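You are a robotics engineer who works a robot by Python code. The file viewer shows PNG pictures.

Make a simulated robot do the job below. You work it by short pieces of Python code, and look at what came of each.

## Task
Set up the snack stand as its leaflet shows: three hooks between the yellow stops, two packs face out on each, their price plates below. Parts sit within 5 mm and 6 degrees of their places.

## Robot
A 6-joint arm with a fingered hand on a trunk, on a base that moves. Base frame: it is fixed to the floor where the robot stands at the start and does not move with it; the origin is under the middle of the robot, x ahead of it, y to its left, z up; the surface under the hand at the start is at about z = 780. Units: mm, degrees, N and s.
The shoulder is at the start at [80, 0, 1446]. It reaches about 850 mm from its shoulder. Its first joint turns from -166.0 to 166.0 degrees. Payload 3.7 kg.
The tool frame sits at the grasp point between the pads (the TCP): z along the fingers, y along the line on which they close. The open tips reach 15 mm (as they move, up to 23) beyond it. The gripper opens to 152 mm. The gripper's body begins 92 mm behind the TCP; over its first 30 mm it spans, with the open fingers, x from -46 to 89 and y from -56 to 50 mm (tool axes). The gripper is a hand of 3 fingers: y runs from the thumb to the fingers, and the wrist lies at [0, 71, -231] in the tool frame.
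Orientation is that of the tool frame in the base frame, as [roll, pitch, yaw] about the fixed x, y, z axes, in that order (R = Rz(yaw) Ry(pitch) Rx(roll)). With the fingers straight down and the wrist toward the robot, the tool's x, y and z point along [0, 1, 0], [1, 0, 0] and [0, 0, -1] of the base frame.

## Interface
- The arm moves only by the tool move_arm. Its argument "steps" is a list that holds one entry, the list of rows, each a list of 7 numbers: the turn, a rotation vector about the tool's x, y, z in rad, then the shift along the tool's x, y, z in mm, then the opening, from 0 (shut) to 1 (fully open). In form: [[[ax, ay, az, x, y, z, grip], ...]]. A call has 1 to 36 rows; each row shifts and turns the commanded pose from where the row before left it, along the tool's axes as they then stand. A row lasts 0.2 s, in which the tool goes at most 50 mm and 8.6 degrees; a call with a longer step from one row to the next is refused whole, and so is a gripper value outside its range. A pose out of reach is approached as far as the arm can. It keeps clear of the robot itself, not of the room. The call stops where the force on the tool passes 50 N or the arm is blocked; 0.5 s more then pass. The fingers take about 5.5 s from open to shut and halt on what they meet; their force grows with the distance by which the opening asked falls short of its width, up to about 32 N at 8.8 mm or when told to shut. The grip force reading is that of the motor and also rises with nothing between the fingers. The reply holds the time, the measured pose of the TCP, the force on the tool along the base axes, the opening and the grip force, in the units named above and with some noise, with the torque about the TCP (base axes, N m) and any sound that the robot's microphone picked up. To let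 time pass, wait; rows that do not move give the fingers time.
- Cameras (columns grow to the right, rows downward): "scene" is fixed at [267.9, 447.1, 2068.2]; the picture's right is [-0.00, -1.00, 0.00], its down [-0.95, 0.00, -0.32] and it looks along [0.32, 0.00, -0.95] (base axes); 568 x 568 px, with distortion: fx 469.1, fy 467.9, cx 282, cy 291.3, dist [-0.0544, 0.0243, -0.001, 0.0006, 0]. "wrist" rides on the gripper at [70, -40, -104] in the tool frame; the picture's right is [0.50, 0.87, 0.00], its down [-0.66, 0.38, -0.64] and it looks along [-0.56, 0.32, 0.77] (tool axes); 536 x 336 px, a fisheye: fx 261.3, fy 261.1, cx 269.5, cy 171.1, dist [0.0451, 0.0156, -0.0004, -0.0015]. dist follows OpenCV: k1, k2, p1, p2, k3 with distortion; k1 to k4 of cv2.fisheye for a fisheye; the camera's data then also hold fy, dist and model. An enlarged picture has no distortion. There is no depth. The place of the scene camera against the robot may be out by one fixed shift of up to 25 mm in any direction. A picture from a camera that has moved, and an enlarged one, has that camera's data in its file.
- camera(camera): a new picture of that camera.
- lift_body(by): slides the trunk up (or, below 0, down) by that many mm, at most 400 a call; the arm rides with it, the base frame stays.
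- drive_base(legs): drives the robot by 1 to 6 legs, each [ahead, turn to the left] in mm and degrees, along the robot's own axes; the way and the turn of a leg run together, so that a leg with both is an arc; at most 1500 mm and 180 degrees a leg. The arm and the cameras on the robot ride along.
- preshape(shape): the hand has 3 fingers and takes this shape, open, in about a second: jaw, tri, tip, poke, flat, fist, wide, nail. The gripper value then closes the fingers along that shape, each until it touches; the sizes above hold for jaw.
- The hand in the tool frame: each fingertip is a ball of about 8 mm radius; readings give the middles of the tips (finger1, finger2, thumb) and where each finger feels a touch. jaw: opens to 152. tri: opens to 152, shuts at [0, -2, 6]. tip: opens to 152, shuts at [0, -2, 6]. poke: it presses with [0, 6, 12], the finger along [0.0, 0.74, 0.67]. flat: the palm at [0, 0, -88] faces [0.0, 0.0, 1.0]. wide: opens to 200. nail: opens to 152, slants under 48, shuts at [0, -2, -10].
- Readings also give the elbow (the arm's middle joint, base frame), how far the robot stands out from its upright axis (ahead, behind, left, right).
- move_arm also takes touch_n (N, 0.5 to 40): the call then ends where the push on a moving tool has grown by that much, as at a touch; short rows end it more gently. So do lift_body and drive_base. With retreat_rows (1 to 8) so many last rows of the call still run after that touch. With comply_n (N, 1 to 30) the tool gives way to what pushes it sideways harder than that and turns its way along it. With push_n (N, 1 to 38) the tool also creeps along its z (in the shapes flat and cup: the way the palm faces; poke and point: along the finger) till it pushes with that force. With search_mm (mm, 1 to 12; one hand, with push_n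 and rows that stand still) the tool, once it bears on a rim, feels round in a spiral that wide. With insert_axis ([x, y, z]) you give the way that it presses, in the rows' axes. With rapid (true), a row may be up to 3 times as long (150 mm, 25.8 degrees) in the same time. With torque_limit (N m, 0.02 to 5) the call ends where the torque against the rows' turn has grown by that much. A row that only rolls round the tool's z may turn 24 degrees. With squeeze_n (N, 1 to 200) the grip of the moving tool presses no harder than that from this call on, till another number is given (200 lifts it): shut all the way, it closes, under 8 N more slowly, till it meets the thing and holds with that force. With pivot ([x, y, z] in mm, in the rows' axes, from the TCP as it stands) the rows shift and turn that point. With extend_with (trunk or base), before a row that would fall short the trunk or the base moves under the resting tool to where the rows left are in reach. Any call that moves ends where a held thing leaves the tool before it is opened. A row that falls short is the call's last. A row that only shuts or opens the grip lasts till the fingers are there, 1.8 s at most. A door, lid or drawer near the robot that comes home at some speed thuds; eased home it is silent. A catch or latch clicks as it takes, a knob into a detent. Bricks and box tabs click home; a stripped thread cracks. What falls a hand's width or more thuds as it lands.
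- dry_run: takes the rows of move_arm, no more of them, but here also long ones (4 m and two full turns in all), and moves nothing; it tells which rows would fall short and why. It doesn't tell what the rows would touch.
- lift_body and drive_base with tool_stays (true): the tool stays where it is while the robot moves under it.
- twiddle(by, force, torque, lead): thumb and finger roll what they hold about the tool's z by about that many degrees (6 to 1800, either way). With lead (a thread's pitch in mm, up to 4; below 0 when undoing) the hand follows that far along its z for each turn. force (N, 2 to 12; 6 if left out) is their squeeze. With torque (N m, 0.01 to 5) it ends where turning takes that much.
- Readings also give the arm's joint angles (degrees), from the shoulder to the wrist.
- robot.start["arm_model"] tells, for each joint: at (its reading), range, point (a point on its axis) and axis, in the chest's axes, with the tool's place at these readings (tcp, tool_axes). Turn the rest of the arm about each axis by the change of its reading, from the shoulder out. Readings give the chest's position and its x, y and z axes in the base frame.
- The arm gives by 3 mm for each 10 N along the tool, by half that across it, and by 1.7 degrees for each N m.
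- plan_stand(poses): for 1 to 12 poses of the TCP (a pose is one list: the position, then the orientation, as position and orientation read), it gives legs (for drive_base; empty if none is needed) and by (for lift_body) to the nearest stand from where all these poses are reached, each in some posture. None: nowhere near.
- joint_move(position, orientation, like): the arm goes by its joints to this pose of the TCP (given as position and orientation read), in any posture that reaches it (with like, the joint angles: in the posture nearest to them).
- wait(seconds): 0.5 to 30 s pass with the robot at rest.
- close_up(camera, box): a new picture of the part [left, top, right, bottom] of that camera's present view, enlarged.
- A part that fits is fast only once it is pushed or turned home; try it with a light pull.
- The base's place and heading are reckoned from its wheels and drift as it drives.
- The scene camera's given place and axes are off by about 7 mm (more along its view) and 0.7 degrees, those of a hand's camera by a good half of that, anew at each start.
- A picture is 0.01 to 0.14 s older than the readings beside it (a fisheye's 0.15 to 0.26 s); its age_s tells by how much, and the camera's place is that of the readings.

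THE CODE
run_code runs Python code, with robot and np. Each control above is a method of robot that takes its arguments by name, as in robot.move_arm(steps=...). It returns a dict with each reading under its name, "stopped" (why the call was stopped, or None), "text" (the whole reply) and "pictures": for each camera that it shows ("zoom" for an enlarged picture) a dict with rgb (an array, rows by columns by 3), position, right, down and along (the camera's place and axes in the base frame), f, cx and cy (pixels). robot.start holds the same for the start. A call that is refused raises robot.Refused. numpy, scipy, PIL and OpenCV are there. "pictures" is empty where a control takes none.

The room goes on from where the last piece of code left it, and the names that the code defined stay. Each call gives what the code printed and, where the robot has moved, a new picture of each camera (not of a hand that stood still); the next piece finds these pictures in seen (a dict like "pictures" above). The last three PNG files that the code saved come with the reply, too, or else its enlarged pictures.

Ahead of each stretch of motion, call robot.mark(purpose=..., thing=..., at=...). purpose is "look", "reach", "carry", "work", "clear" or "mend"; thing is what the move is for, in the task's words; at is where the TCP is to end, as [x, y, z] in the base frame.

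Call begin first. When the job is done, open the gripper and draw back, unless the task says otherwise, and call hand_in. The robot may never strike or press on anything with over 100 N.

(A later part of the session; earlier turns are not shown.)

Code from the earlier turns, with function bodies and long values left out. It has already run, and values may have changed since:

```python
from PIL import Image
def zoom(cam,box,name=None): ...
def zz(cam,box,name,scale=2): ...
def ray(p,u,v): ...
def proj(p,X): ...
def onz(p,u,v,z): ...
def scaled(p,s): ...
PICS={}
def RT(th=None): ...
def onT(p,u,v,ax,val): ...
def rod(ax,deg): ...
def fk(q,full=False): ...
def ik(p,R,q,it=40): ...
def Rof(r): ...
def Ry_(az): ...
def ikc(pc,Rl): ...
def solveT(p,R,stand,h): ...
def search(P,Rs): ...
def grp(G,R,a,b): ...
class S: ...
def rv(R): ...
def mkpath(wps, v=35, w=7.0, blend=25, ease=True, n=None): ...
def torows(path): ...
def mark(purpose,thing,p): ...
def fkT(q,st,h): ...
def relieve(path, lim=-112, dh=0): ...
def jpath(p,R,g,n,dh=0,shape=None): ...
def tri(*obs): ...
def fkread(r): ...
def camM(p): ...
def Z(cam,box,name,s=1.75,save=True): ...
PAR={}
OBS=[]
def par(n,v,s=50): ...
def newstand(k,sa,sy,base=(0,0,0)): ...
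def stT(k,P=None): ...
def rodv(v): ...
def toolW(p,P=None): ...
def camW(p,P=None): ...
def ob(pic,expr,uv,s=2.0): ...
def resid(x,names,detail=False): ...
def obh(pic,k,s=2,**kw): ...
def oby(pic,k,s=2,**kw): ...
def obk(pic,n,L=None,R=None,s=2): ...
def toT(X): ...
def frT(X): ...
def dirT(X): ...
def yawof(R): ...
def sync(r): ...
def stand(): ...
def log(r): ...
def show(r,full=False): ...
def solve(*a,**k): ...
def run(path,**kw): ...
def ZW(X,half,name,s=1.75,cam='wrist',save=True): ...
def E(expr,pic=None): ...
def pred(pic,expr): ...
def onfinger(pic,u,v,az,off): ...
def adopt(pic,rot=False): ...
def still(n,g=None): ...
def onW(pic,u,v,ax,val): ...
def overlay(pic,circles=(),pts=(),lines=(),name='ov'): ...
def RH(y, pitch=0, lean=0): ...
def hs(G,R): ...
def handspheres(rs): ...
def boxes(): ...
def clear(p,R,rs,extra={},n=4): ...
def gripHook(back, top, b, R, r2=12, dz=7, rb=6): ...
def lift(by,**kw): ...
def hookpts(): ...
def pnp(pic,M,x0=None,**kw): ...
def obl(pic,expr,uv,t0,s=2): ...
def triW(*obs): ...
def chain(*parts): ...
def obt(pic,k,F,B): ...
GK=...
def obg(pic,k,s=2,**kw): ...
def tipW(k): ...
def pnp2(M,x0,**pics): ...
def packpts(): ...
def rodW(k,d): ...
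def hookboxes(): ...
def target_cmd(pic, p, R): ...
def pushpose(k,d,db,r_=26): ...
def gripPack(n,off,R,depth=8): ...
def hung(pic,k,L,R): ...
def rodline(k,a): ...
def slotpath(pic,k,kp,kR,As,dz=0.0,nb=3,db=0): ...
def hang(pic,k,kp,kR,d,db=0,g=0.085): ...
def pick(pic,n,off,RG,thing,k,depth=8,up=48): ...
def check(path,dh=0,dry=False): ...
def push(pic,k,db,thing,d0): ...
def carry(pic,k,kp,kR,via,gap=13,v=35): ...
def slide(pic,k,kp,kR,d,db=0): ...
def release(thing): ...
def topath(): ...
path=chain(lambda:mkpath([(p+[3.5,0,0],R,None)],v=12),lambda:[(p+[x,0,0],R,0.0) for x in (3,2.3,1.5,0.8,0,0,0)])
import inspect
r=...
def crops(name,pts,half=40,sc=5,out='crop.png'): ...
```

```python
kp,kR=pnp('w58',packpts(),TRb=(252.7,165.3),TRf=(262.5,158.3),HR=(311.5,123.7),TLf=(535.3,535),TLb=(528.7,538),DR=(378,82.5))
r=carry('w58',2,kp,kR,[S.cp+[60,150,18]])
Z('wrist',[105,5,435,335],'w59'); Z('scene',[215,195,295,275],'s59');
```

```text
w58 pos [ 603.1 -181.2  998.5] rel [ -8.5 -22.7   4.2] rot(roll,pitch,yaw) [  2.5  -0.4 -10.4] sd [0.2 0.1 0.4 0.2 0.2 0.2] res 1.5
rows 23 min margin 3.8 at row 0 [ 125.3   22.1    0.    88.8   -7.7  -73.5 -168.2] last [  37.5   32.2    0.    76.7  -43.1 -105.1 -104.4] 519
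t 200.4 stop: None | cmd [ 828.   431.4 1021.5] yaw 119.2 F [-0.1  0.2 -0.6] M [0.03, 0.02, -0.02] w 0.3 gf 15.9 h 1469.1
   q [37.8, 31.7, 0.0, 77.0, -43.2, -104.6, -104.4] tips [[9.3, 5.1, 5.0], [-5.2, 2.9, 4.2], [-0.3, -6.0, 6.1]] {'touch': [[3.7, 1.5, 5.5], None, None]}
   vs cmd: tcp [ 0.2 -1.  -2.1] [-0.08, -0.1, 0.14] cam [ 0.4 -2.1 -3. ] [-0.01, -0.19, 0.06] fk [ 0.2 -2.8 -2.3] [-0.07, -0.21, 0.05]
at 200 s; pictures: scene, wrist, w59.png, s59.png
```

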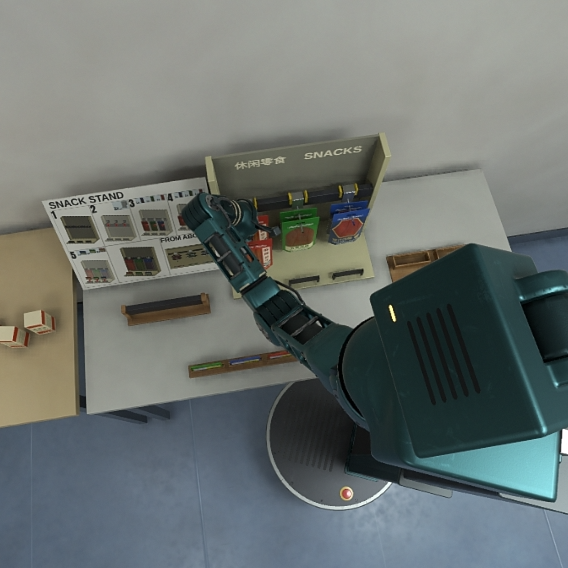

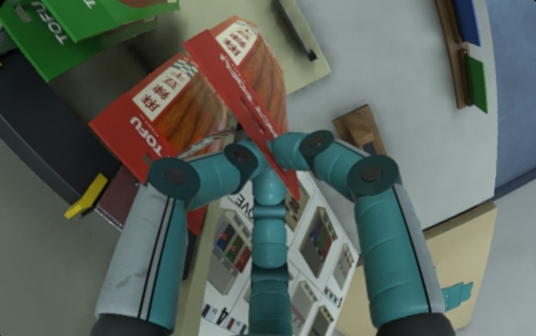

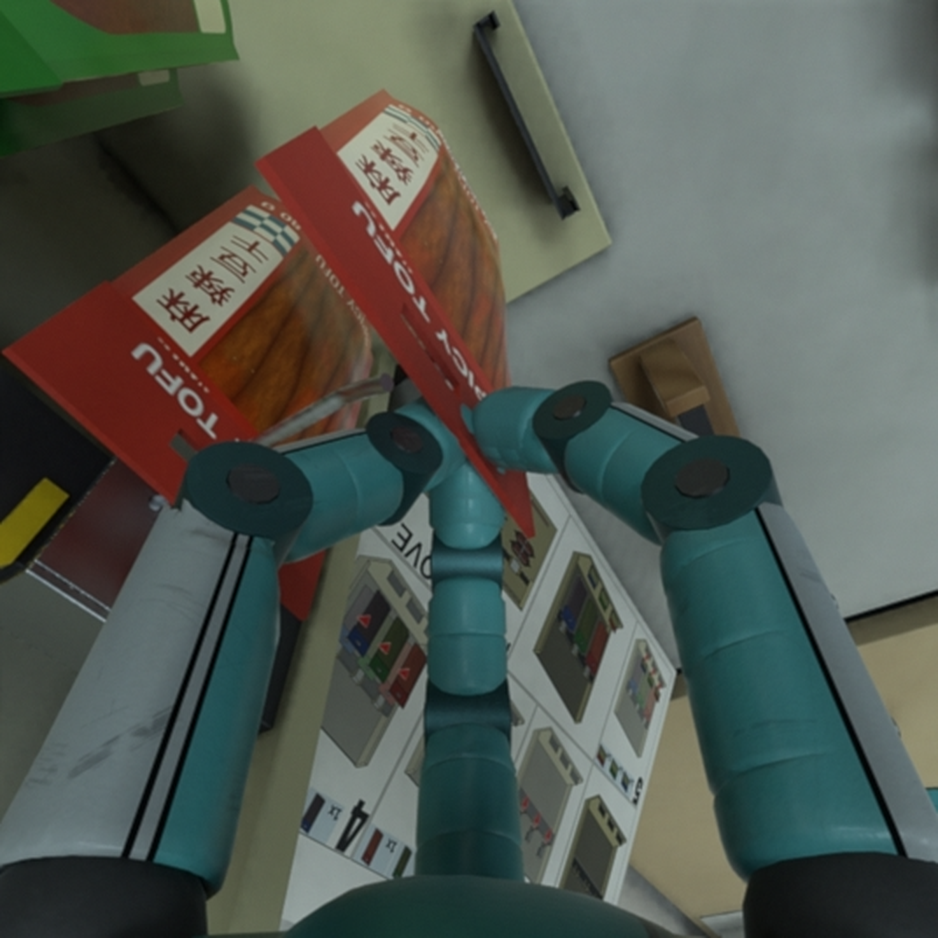

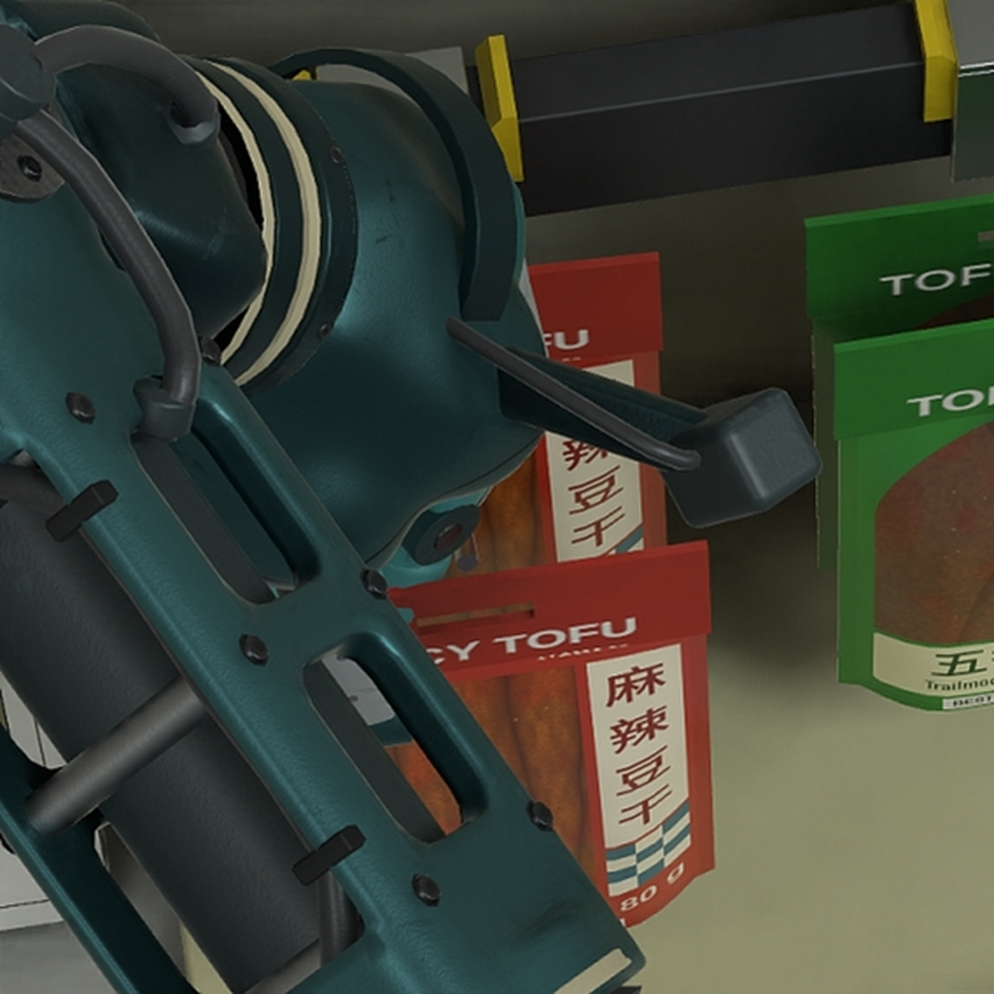

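```python
print(GK)
ex=['(oa+od,sb+yp+ow,oz)','(oa,sb+yp+ow,oz)','(oa+od,sb+yp-ow,oz)','(oa,sb+yp-ow,oz)','(sf,sb+sw,sz)','(ca,cb,cz)']+[GK[n].replace('#','2') for n in GK]
for e in ex: print(e,pred('w59',e))
print(pred('s59',GK['tip'].replace('#','2')))
crops('w59',[(385,382),(570,205),(487,25),(610,243),(30,570),(262,165),(318,128),(385,92),(530,530)],half=30,sc=6)
print([o[:2] for o in OBS[-25:]])
```

```text
{'FL': '(ga,gb#+hw,gz)', 'FR': '(ga,gb#-hw,gz)', 'BL': '(ga+hd,gb#+hw,gz)', 'BR': '(ga+hd,gb#-hw,gz)', 'root': '(ga,gb#,gz-hr)', 'bend': '(ga-hl,gb#+.82*gy#,gz-hr)', 'tip': '(ga-ht,gb#+gy#,gz-hr+hu)', 'DR': '(ga,gb#-hw,gz-hh)', 'DL': '(ga,gb#+hw,gz-hh)'}
(oa+od,sb+yp+ow,oz) [565.2 217.3]
(oa,sb+yp+ow,oz) [582.7 207. ]
(oa+od,sb+yp-ow,oz) [476.   20.9]
(oa,sb+yp-ow,oz) [496.   6.]
(sf,sb+sw,sz) [615.1 241.9]
(ca,cb,cz) [700.8 314.2]
(ga,gb2+hw,gz) [144.4 641.8]
(ga,gb2-hw,gz) [ 29.5 567. ]
(ga+hd,gb2+hw,gz) [ 84.  669.3]
(ga+hd,gb2-hw,gz) [-32.5 601.9]
(ga,gb2,gz-hr) [158.9 500.8]
(ga-hl,gb2+.82*gy2,gz-hr) [346.2 395.9]
(ga-ht,gb2+gy2,gz-hr+hu) [391.8 379.4]
(ga,gb2-hw,gz-hh) [132. 440.]
(ga,gb2+hw,gz-hh) [212.8 510.4]
[467.1 560.4]
[('w54', '(ga-ht,gb2+gy2,gz-hr+hu)'), ('w54', '(ga,gb2,gz-hr)'), ('w54', '(ga,gb2-hw,gz)'), ('w54', '(ga-hl,gb2+.82*gy2,gz-hr)'), ('w54', '(oa+od,sb+ow,oz)'), ('w54', '(oa,sb+ow,oz)'), ('w55', '(ga-ht,gb1+gy1,gz-hr+hu)'), ('w55', '(ga,gb1-hw,gz)'), ('w55', '(ga-ht,gb2+gy2,gz-hr+hu)'), ('w55', '(ga,gb2-hw,gz)'), ('w55', '(ga-hl,gb2+.82*gy2,gz-hr)'), ('w55', '(oa+od,sb+ow,oz)'), ('w55', '(oa,sb+ow,oz)'), ('w56', '(ga-ht,gb1+gy1,gz-hr+hu)'), ('w56', '(ga,gb1-hw,gz)'), ('w56', '(ga,gb1,gz-hr)'), ('w56', '(ga,gb1-hw,gz-hh)'), ('w56', '(oa+od,sb+ow,oz)'), ('w56', '(oa,sb+ow,oz)'), ('w56', '(sf,sb+sw,sz)'), ('w57', '(kaFR,kbFR+kw,kz)'), ('w57',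 '(kaFR,kbFR-kw,kz)'), ('w57', '(sf,sb+sw,sz)'), ('w57', '(oa+od,sb-yp+ow,oz)'), ('w57', '(oa+od,sb+ow,oz)')]
at 200 s; pictures: crop.png
```

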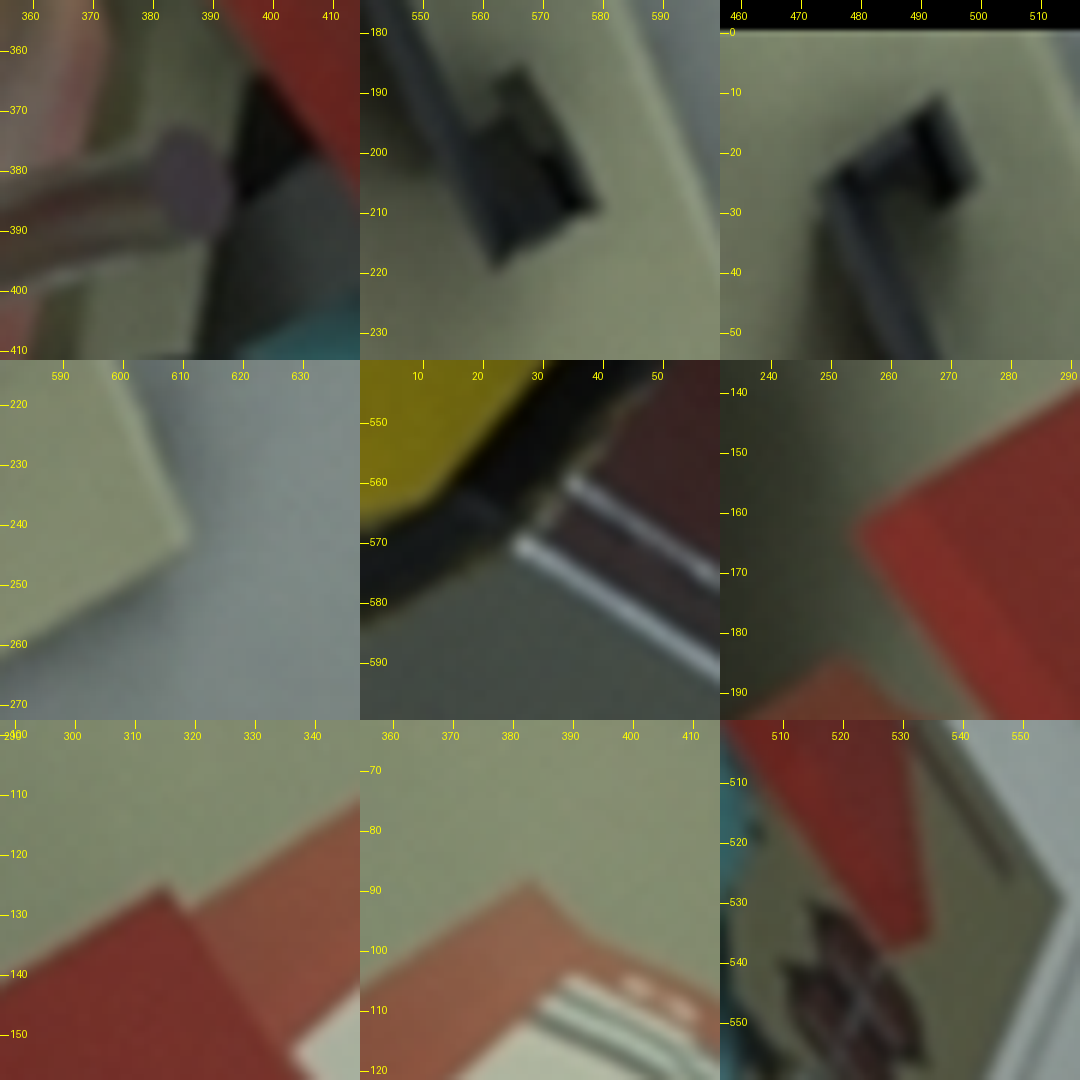

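```python
obg('w59',2,tip=(386.5,382),FR=(25,570),root=(156,503))
ob('w59','(oa+od,sb+yp+ow,oz)',(562,220)); ob('w59','(oa,sb+yp+ow,oz)',(580,209.5)); ob('w59','(oa+od,sb+yp-ow,oz)',(472,25)); ob('w59','(oa,sb+yp-ow,oz)',(493,9.5)); ob('w59','(sf,sb+sw,sz)',(611.5,243))
obg('s59',2,tip=(467,562))
solve(('ga','gb','gz','oa','od'))
kp,kR=pnp('w59',packpts(),TRb=(253,163),TRf=(262.5,156.5),HR=(315,124.5),TLf=(535.5,536.5),TLb=(528.5,539),DR=(383,87.5))
kp2,kR2=pnp2(packpts(),kp,w59=dict(TRb=(253,163),TRf=(262.5,156.5),HR=(315,124.5),TLf=(535.5,536.5),TLb=(528.5,539),DR=(383,87.5)),s59=dict(TRb=(707,540),HR=(711,634),DR=(716,868)))
print('slot',kp+kR@[0,0,-16],kp2+kR2@[0,0,-16],'tip',tipW(2), 'tool',toolW(PICS['w59'])[0])
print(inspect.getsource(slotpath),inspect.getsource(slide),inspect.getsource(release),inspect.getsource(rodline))
tp,tR=toolW(PICS['w59'])
for d in (44,46,48):
    pth=slotpath('w59',2,kp,kR,[PAR['ga']-d]*3)
    p=pth[-1][0]+tp-S.cp; R=pth[-1][1]@S.cR.T@tR
    print(d,p,yawof(R),R[:,2],clear(p,R,(15,15,15),hookboxes()), clear(p+[0,0,24],R,(15,15,15),hookboxes(),2))
```

```text
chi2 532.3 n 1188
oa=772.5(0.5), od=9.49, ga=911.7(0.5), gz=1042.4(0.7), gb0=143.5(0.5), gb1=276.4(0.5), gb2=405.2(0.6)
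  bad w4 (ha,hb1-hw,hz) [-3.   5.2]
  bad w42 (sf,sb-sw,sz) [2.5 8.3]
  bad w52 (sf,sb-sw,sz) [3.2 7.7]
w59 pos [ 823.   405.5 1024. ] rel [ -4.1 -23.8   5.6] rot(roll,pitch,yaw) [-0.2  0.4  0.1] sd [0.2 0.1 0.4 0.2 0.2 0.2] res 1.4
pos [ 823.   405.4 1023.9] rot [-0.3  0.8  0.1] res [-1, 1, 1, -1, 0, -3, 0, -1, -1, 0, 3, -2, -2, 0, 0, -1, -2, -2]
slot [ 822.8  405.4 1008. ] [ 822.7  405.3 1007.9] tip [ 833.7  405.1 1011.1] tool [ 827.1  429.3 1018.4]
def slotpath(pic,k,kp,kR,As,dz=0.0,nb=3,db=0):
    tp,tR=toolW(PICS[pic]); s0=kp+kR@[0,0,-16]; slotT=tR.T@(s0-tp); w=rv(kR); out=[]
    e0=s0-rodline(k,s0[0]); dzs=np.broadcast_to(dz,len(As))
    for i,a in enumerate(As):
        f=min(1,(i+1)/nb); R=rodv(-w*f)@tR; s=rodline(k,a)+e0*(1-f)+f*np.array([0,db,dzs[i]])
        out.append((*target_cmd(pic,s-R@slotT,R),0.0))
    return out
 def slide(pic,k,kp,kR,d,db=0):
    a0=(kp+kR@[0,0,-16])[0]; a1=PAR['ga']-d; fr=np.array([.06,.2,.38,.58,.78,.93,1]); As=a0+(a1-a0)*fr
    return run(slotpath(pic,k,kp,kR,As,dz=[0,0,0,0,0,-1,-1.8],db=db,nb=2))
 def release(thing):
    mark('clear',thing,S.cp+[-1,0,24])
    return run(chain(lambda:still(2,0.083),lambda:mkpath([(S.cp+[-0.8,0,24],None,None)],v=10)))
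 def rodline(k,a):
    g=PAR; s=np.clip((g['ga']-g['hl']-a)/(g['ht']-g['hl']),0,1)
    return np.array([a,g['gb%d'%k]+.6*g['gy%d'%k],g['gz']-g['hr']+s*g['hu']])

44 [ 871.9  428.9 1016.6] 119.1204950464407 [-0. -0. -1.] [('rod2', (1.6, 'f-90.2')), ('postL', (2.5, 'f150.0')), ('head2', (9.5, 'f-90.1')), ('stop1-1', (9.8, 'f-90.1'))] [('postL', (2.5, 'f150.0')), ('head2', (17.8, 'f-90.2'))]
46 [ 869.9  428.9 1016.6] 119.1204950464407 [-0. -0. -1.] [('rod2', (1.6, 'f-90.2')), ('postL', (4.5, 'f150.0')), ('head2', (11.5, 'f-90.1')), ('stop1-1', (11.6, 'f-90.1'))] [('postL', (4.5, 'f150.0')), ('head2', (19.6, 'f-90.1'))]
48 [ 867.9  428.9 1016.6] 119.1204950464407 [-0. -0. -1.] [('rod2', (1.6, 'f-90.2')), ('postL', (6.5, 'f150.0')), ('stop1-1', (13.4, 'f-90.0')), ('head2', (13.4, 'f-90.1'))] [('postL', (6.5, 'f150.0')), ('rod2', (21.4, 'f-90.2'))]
at 200 s; pictures: none, as the robot has not moved
```

```python
ta=tipW(2)[0]
pth=slotpath('w59',2,kp,kR,ta+np.array([-10,-8,-5.5,-3,0,3,6]),dz=0.5,nb=2); check(pth)
r=run(pth)
Z('wrist',[105,5,435,335],'w60'); Z('scene',[215,195,295,275],'s60');
```

```text
rows 7 min margin 9.7 at row 0 [  37.6   32.1    0.    77.1  -43.1 -105.3 -104.5] last [  38.5   34.6    0.    72.5  -42.6 -103.  -103.5] 530
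t 202.1 stop: None | cmd [ 844.8  431.1 1023. ] yaw 119.0 F [-0.1 -0.1 -1.3] M [0.04, -0.01, -0.04] w 0.3 gf 16.1 h 1469.1
   q [38.5, 34.1, 0.0, 73.5, -43.1, -103.0, -104.0] tips [[9.3, 5.1, 5.0], [-5.2, 2.9, 4.2], [-0.3, -6.0, 6.1]] {'touch': [[4.0, 1.2, 6.1], None, None]}
   vs cmd: tcp [-2.  -2.3 -0.1] [-0.34, -0.2, 0.17] cam [-1.7 -1.  -0.2] [-0.29, -0.19, 0.24] fk [-1.6 -2.2  0.5] [-0.33, -0.24, 0.25]
at 202 s; pictures: scene, wrist, w60.png, s60.png
```

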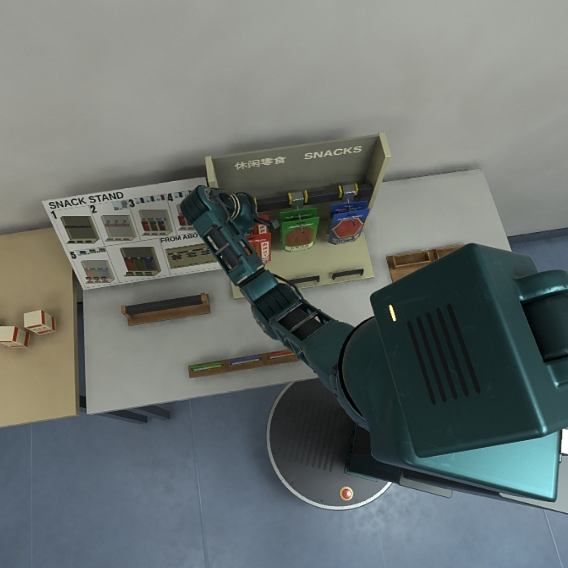

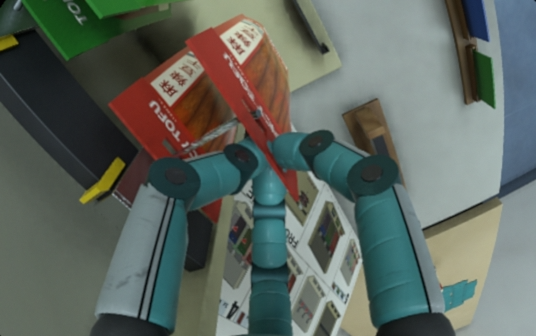

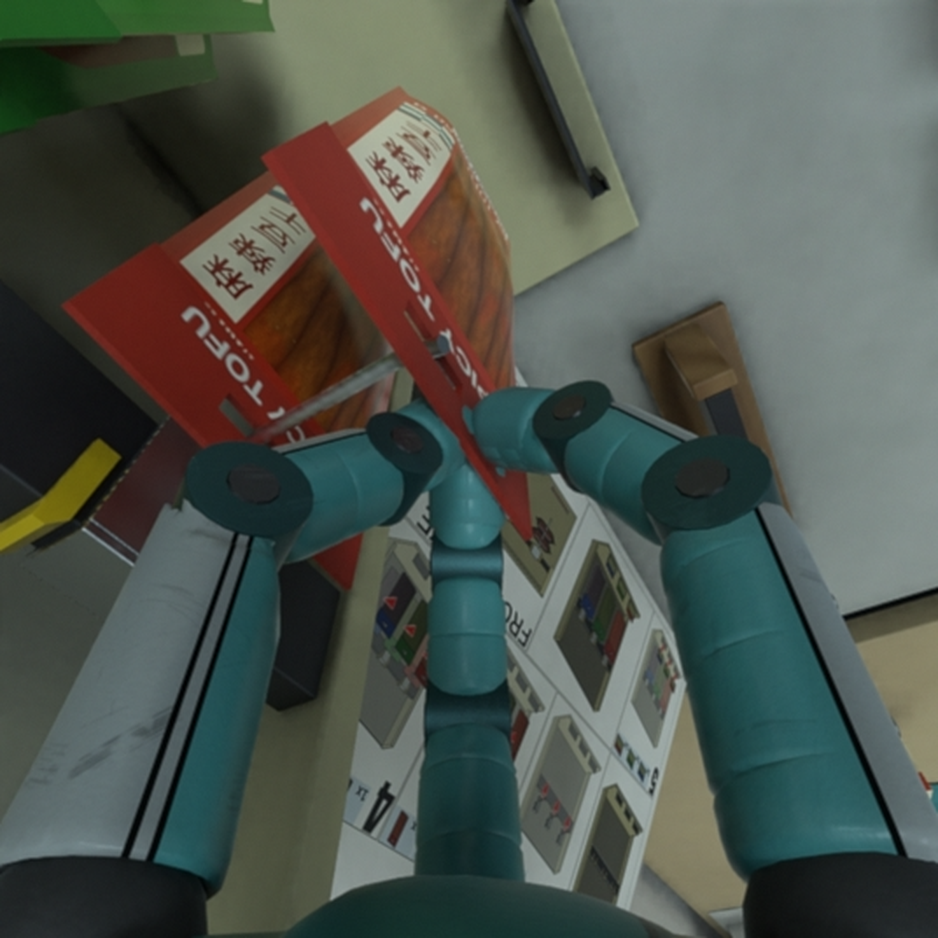

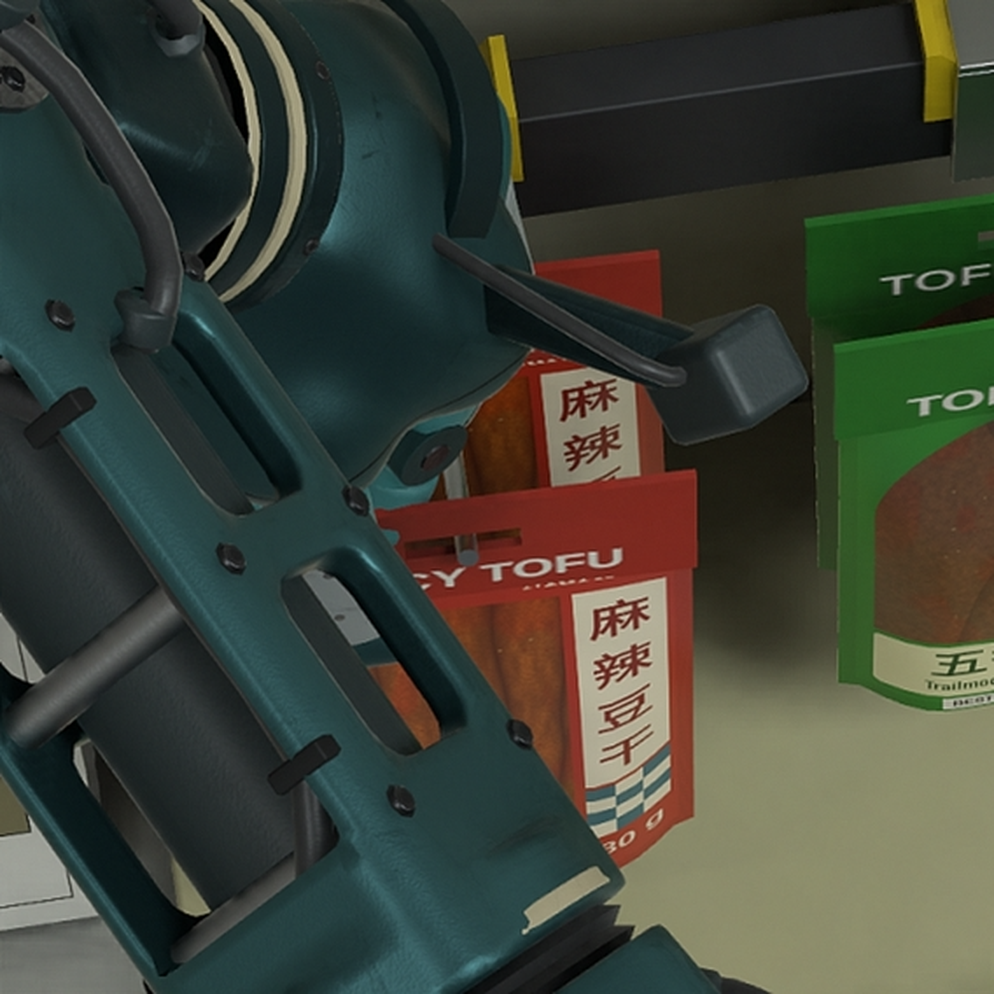

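```python
ex=['(oa+od,sb+yp+ow,oz)','(oa,sb+yp+ow,oz)','(sf,sb+sw,sz)','(ca,cb,cz)']+[GK[n].replace('#','2') for n in ('FR','tip','DR')]
for e in ex: print(e,pred('w60',e))
crops('w60',[(443,343),(598,188),(638,226),(722,302),(85,528),(268,155),(328,124),(400,90),(530,532)],half=30,sc=6)
```

```text
(oa+od,sb+yp+ow,oz) [593.3 197. ]
(oa,sb+yp+ow,oz) [611.4 186.4]
(sf,sb+sw,sz) [640.8 224.1]
(ca,cb,cz) [724.8 298.8]
(ga,gb2-hw,gz) [ 84.3 522. ]
(ga-ht,gb2+gy2,gz-hr+hu) [446.8 337. ]
(ga,gb2-hw,gz-hh) [175.5 404.6]
at 202 s; pictures: crop.png
```

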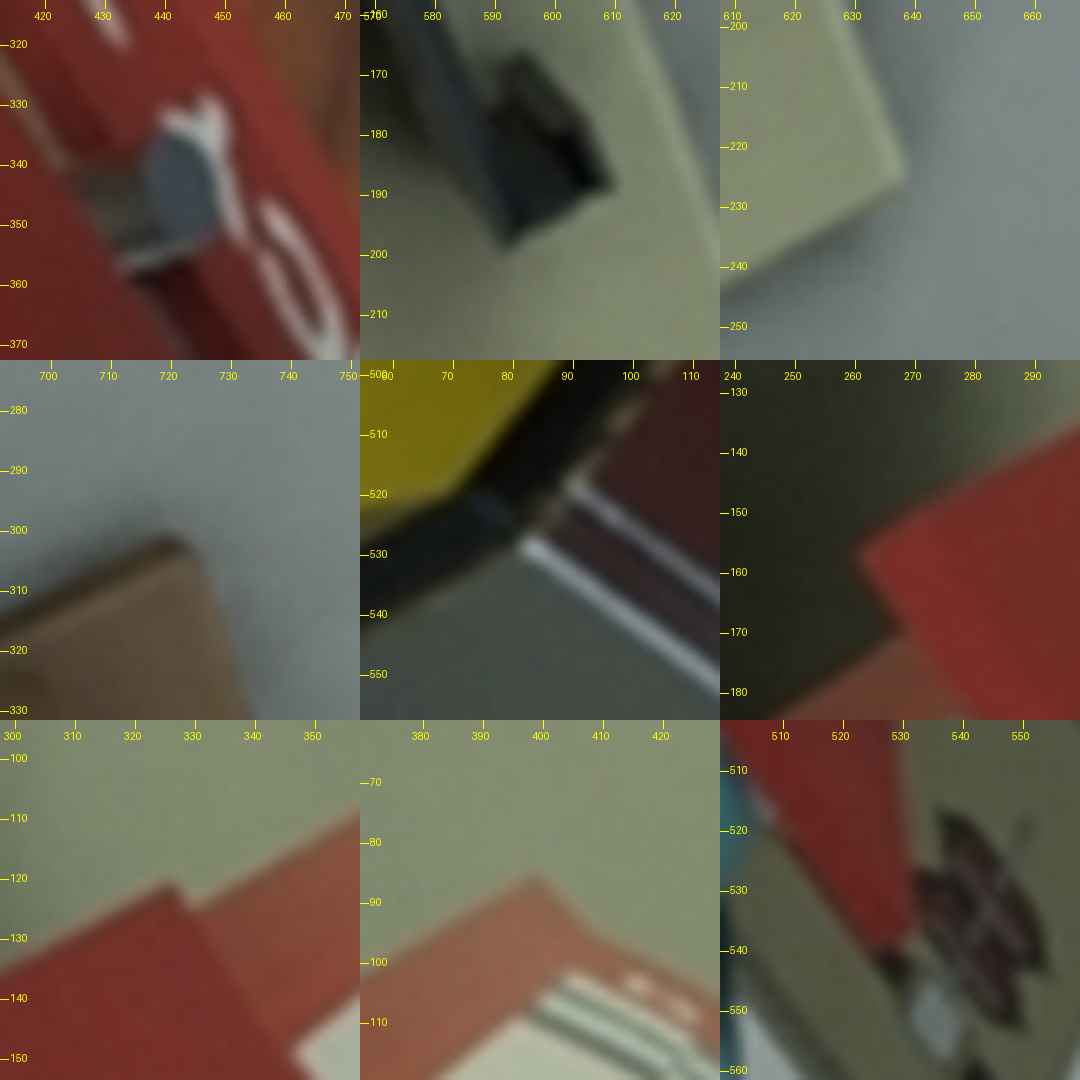

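```python
obg('w60',2,s=4,tip=(442.7,343),FR=(81,528))
ob('w60','(oa+od,sb+yp+ow,oz)',(592,200)); ob('w60','(oa,sb+yp+ow,oz)',(610.5,189)); ob('w60','(sf,sb+sw,sz)',(639,225.5)); ob('w60','(ca,cb,cz)',(723.5,303))
solve(('ga','gb','gz','oa','od'))
d60=dict(TRb=(260,157),TRf=(269.5,150.7),HR=(326,120),TLf=(532,538.5),TLb=(526,541),DR=(398.5,85))
kp,kR=pnp('w60',packpts(),**d60)
kp2,kR2=pnp2(packpts(),kp,w60=d60,s60=dict(TRb=(695,469),HR=(697,567),DR=(694,815)))
print('slot',kp+kR@[0,0,-16],kp2+kR2@[0,0,-16],'rod',rodline(2,(kp+kR@[0,0,-16])[0]), 'tool',toolW(PICS['w60'])[0])
tp,tR=toolW(PICS['w60'])
for d in (44,46,48):
    pth=slotpath('w60',2,kp,kR,[PAR['ga']-d]*3)
    p=pth[-1][0]+tp-S.cp; R=pth[-1][1]@S.cR.T@tR
    print(d,p,yawof(R),np.round(R[:,2],3).tolist(),clear(p,R,(15,15,15),hookboxes()), clear(p+[0,0,24],R,(15,15,15),hookboxes(),2))
```

```text
chi2 535.3 n 1200
oa=772.5(0.5), od=9.49, ga=911.7(0.5), gz=1042.4(0.7), gb0=143.5(0.5), gb1=276.4(0.5), gb2=405.2(0.5)
  bad w4 (ha,hb1-hw,hz) [-3.   5.2]
  bad w42 (sf,sb-sw,sz) [2.5 8.3]
  bad w52 (sf,sb-sw,sz) [3.2 7.7]
w60 pos [ 837.9  405.8 1027.5] rel [ -4.3 -23.9   5.3] rot(roll,pitch,yaw) [ 0.5  1.5 -1. ] sd [0.2 0.1 0.4 0.2 0.2 0.2] res 1.3
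pos [ 838.   405.6 1027.7] rot [ 0.6  1.6 -0.9] res [-2, 1, 0, -1, -1, -2, 1, 0, -1, 1, 1, 0, -3, 2, 0, 1, 0, -1]
slot [ 837.5  405.9 1011.5] [ 837.5  405.8 1011.7] rod [ 837.5  405.1 1009.7] tool [ 842.2  429.7 1022.2]
44 [ 871.7  429.1 1016.7] 120.25355024814696 [0.019, -0.047, -0.999] [('rod2', (2.2, 'f-90.2')), ('postL', (4.7, 'f150.0')), ('head2', (10.2, 'f-90.1')), ('stop1-1', (10.8, 'f-90.1'))] [('postL', (4.7, 'f150.0')), ('head2', (18.2, 'f-90.2'))]
46 [ 869.7  429.1 1016.7] 120.25355024814696 [0.019, -0.047, -0.999] [('rod2', (2.2, 'f-90.2')), ('postL', (6.7, 'f150.0')), ('head2', (12.1, 'f-90.1')), ('stop1-1', (12.6, 'f-90.1'))] [('postL', (6.7, 'f150.0')), ('head2', (20.0, 'f-90.1'))]
48 [ 867.7  429.1 1016.7] 120.25355024814696 [0.019, -0.047, -0.999] [('rod2', (2.2, 'f-90.2')), ('postL', (8.7, 'f150.0')), ('head2', (14.0, 'f-90.1')), ('stop1-1', (14.5, 'f-90.1'))] [('postL', (8.7, 'f150.0')), ('head2', (21.9, 'f-90.2'))]
at 202 s; pictures: none, as the robot has not moved
```

```python
r=slide('w60',2,kp,kR,44.3,db=-0.5)
Z('wrist',[105,5,435,335],'w61'); Z('scene',[215,195,295,275],'s61');
```

```text
t 203.8 stop: None | cmd [ 874.   430.  1015.7] yaw 120.0 F [ 0.9  0.3 -0.5] M [0.02, -0.0, 0.0] w 0.3 gf 15.3 h 1469.1
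   q [39.5, 38.1, 0.0, 63.9, -43.3, -96.8, -101.0] tips [[9.3, 5.1, 5.0], [-5.2, 2.9, 4.2], [-0.3, -6.0, 6.1]] {'touch': [[4.4, 2.2, 4.6], None, None]}
   vs cmd: tcp [-1.2 -0.3 -1. ] [-0.39, -0.09, 0.1] cam [-2.6 -0.6 -0.2] [-0.46, -0.22, 0.14] fk [-1.7 -1.2 -0.1] [-0.45, -0.15, 0.1]
at 204 s; pictures: scene, wrist, w61.png, s61.png
```

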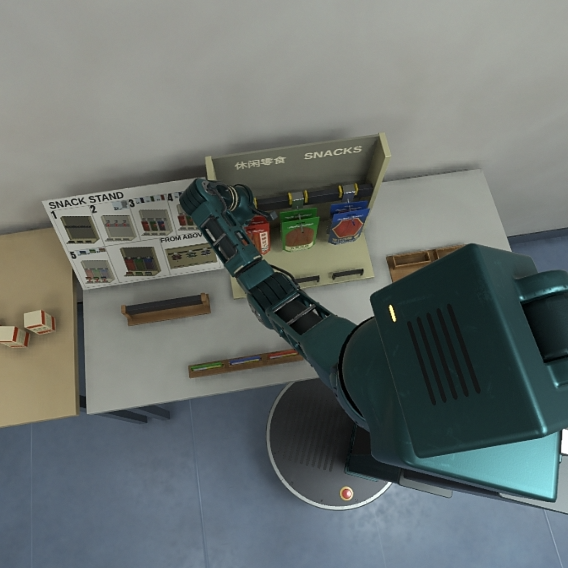

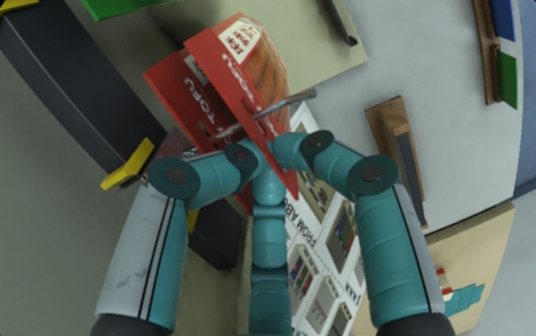

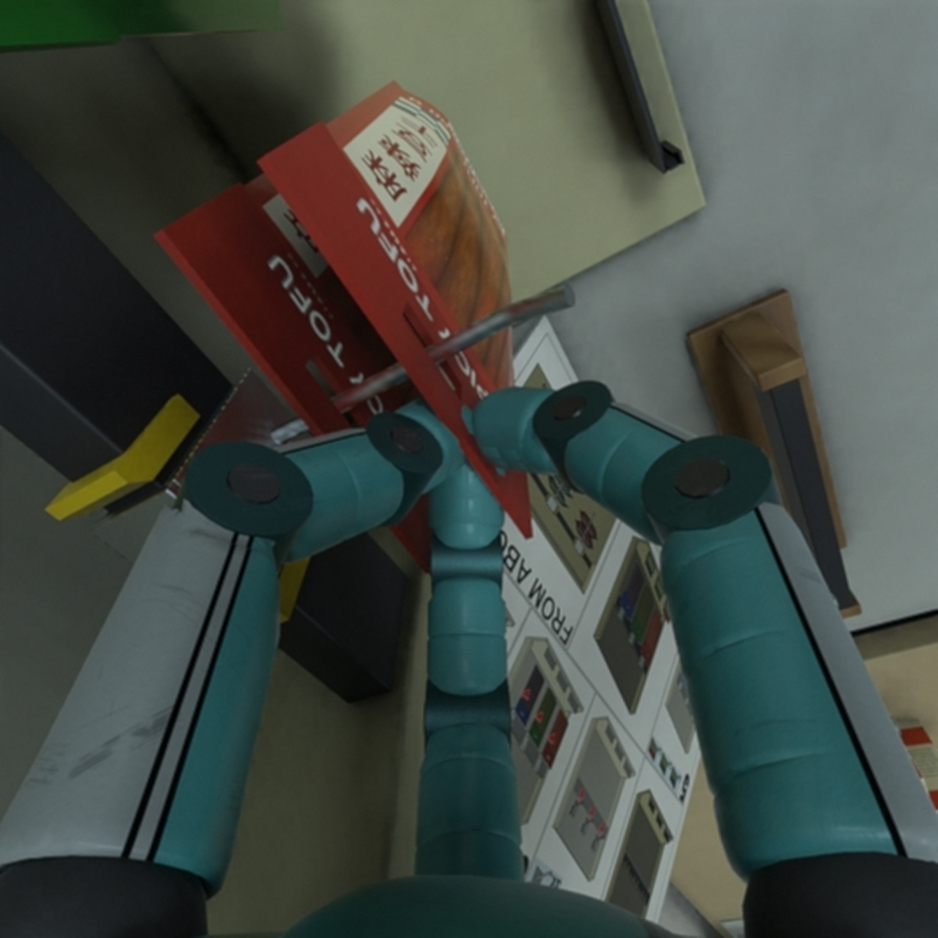

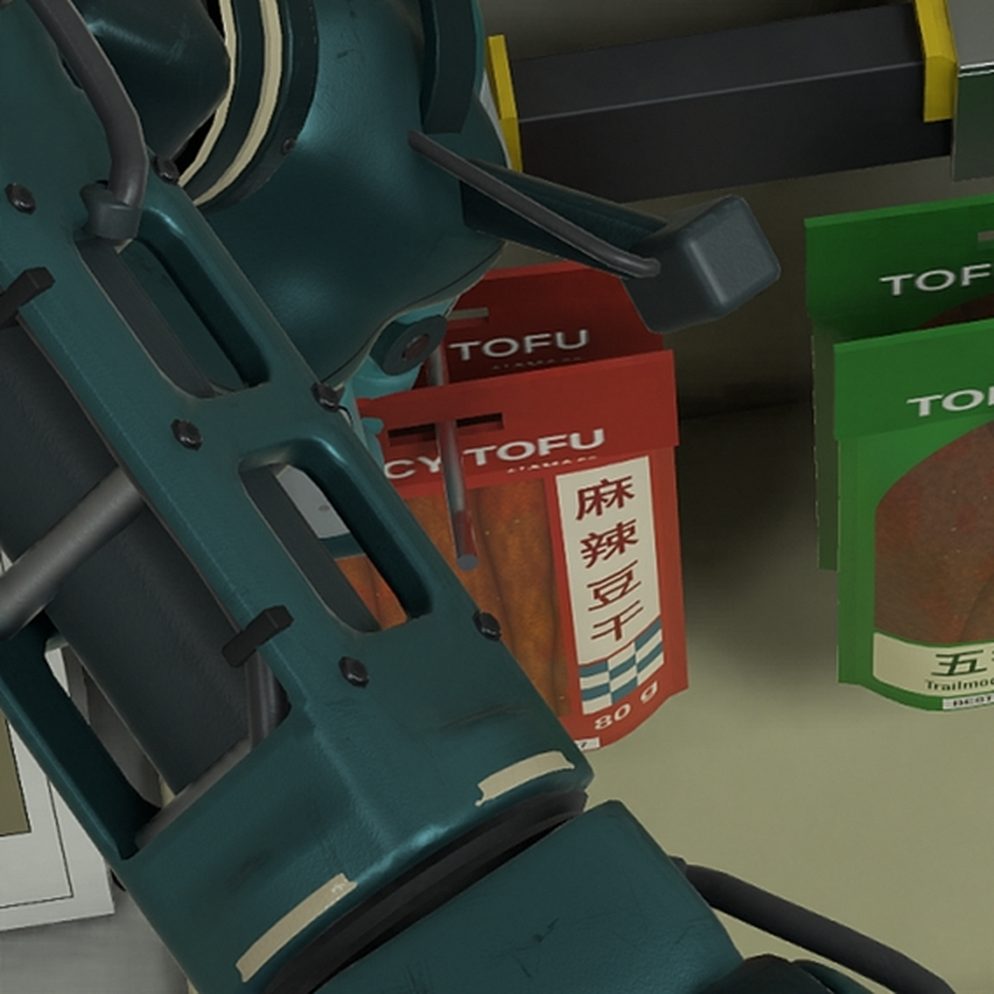

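```python
for e in ex: print(e,pred('w61',e))
obg('w61',2,tip=(568,295),root=(277,437),DR=(250,366))
ob('w61','(oa+od,sb+yp+ow,oz)',(666,173.5)); ob('w61','(oa,sb+yp+ow,oz)',(685,163)); ob('w61','(sf,sb+sw,sz)',(706,204.5)); ob('w61','(ca,cb,cz)',(787.5,290))
solve(('ga','gb','gz','oa','od'))
d61=dict(TRb=(256,163),TRf=(265.5,156.5),HR=(322,120),TLf=(532.5,537),TLb=(526,540),DR=(394,80))
kp,kR=pnp('w61',packpts(),**d61)
kp2,kR2=pnp2(packpts(),kp,w61=d61,s61=dict(TRb=(672,349),HR=(679,444),DR=(689,690)))
s_=kp+kR@[0,0,-16]
print('slot',s_,kp2+kR2@[0,0,-16],'rod',rodline(2,s_[0]),'d',PAR['ga']-s_[0], 'tool',toolW(PICS['w61'])[0])
tp,tR=toolW(PICS['w61']); print(clear(tp,tR,(15,15,15),hookboxes()))
crops('w61',[(568,295),(672,160),(262,160),(325,124),(395,85),(530,532)],half=30,sc=6)
```

```text
(oa+od,sb+yp+ow,oz) [666.5 172.3]
(oa,sb+yp+ow,oz) [686.7 161.2]
(sf,sb+sw,sz) [709.  205.1]
(ca,cb,cz) [790.3 288. ]
(ga,gb2-hw,gz) [167.  485.4]
(ga-ht,gb2+gy2,gz-hr+hu) [573.8 290.8]
(ga,gb2-hw,gz-hh) [250.6 366.1]
chi2 540.0 n 1214
oa=772.6(0.5), od=9.47, ga=911.8(0.5), gz=1042.4(0.7), gb0=143.5(0.5), gb1=276.4(0.5), gb2=405.2(0.5)
  bad w4 (ha,hb1-hw,hz) [-3.   5.2]
  bad w42 (sf,sb-sw,sz) [2.5 8.3]
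  bad w52 (sf,sb-sw,sz) [3.2 7.7]
w61 pos [ 866.7  405.5 1021.1] rel [ -3.7 -23.6   5.5] rot(roll,pitch,yaw) [-1.   0.1  0.3] sd [0.2 0.1 0.4 0.2 0.2 0.2] res 1.2
pos [ 866.9  405.5 1021.1] rot [-0.8  0.4  0.5] res [-2, 1, 0, 0, -1, 0, 1, 0, -1, 0, 2, 0, -1, 2, 1, 3, 1, -2]
slot [ 866.7  405.3 1005.1] [ 866.8  405.2 1005.1] rod [ 866.7  405.2 1006.1] d 45.05062363532454 tool [ 870.4  429.2 1015.7]
[('rod2', (1.6, 'f-90.2')), ('postL', (6.0, 'f150.0')), ('head2', (11.3, 'f-90.1')), ('stop1-1', (11.9, 'f-90.1'))]
at 204 s; pictures: crop.png
```

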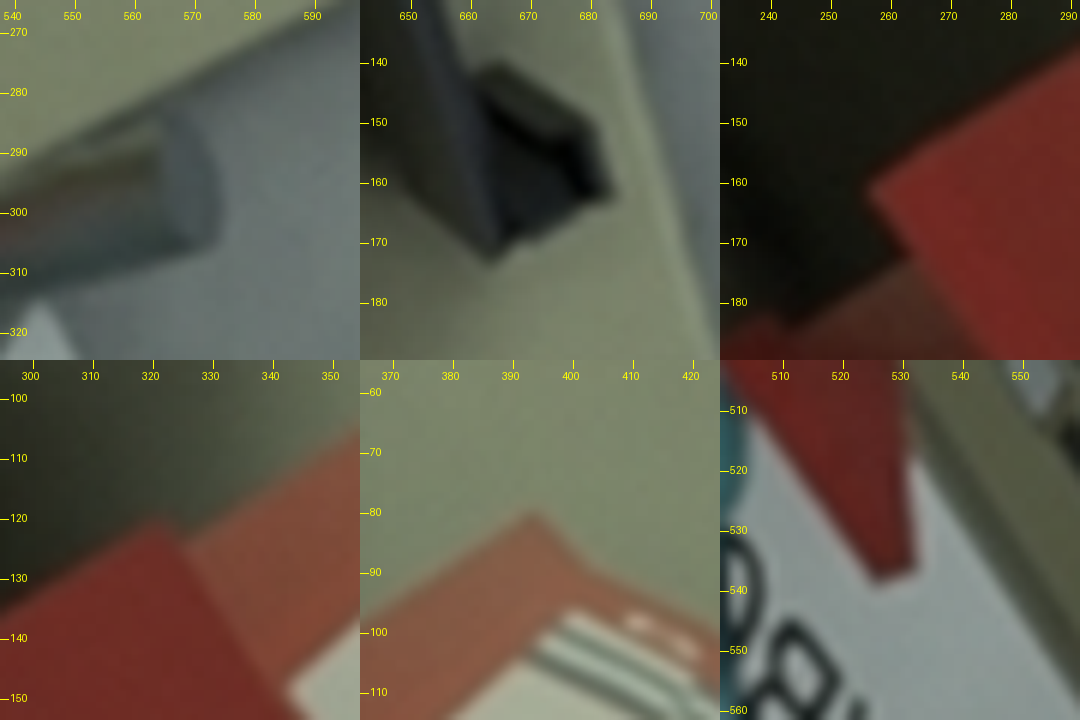

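```python
r=release('red pack')
Z('wrist',[105,5,435,335],'w62'); Z('scene',[215,195,295,275],'s62'); Z('scene',[180,320,310,410],'s62p');
```

```text
t 205.9 stop: None | cmd [ 873.2  430.  1039.7] yaw 120.0 F [-0.2  0.4 -0.2] M [-0.0, -0.02, 0.04] w 12.6 gf 0.0 h 1469.1
   q [39.6, 38.7, 0.0, 68.0, -43.8, -100.2, -104.3] tips [[12.5, 7.0, 7.6], [-13.1, 7.6, 5.3], [0.2, -14.9, 6.0]] {}
   vs cmd: tcp [-0.7 -1.  -0.2] [-0.43, -0.22, 0.1] cam [-1.6  0.3  0.1] [-0.28, -0.28, 0.1] fk [-0.7 -2.2  0.1] [-0.46, -0.15, 0.02]
at 206 s; pictures: scene, wrist, w62.png, s62.png, s62p.png
```

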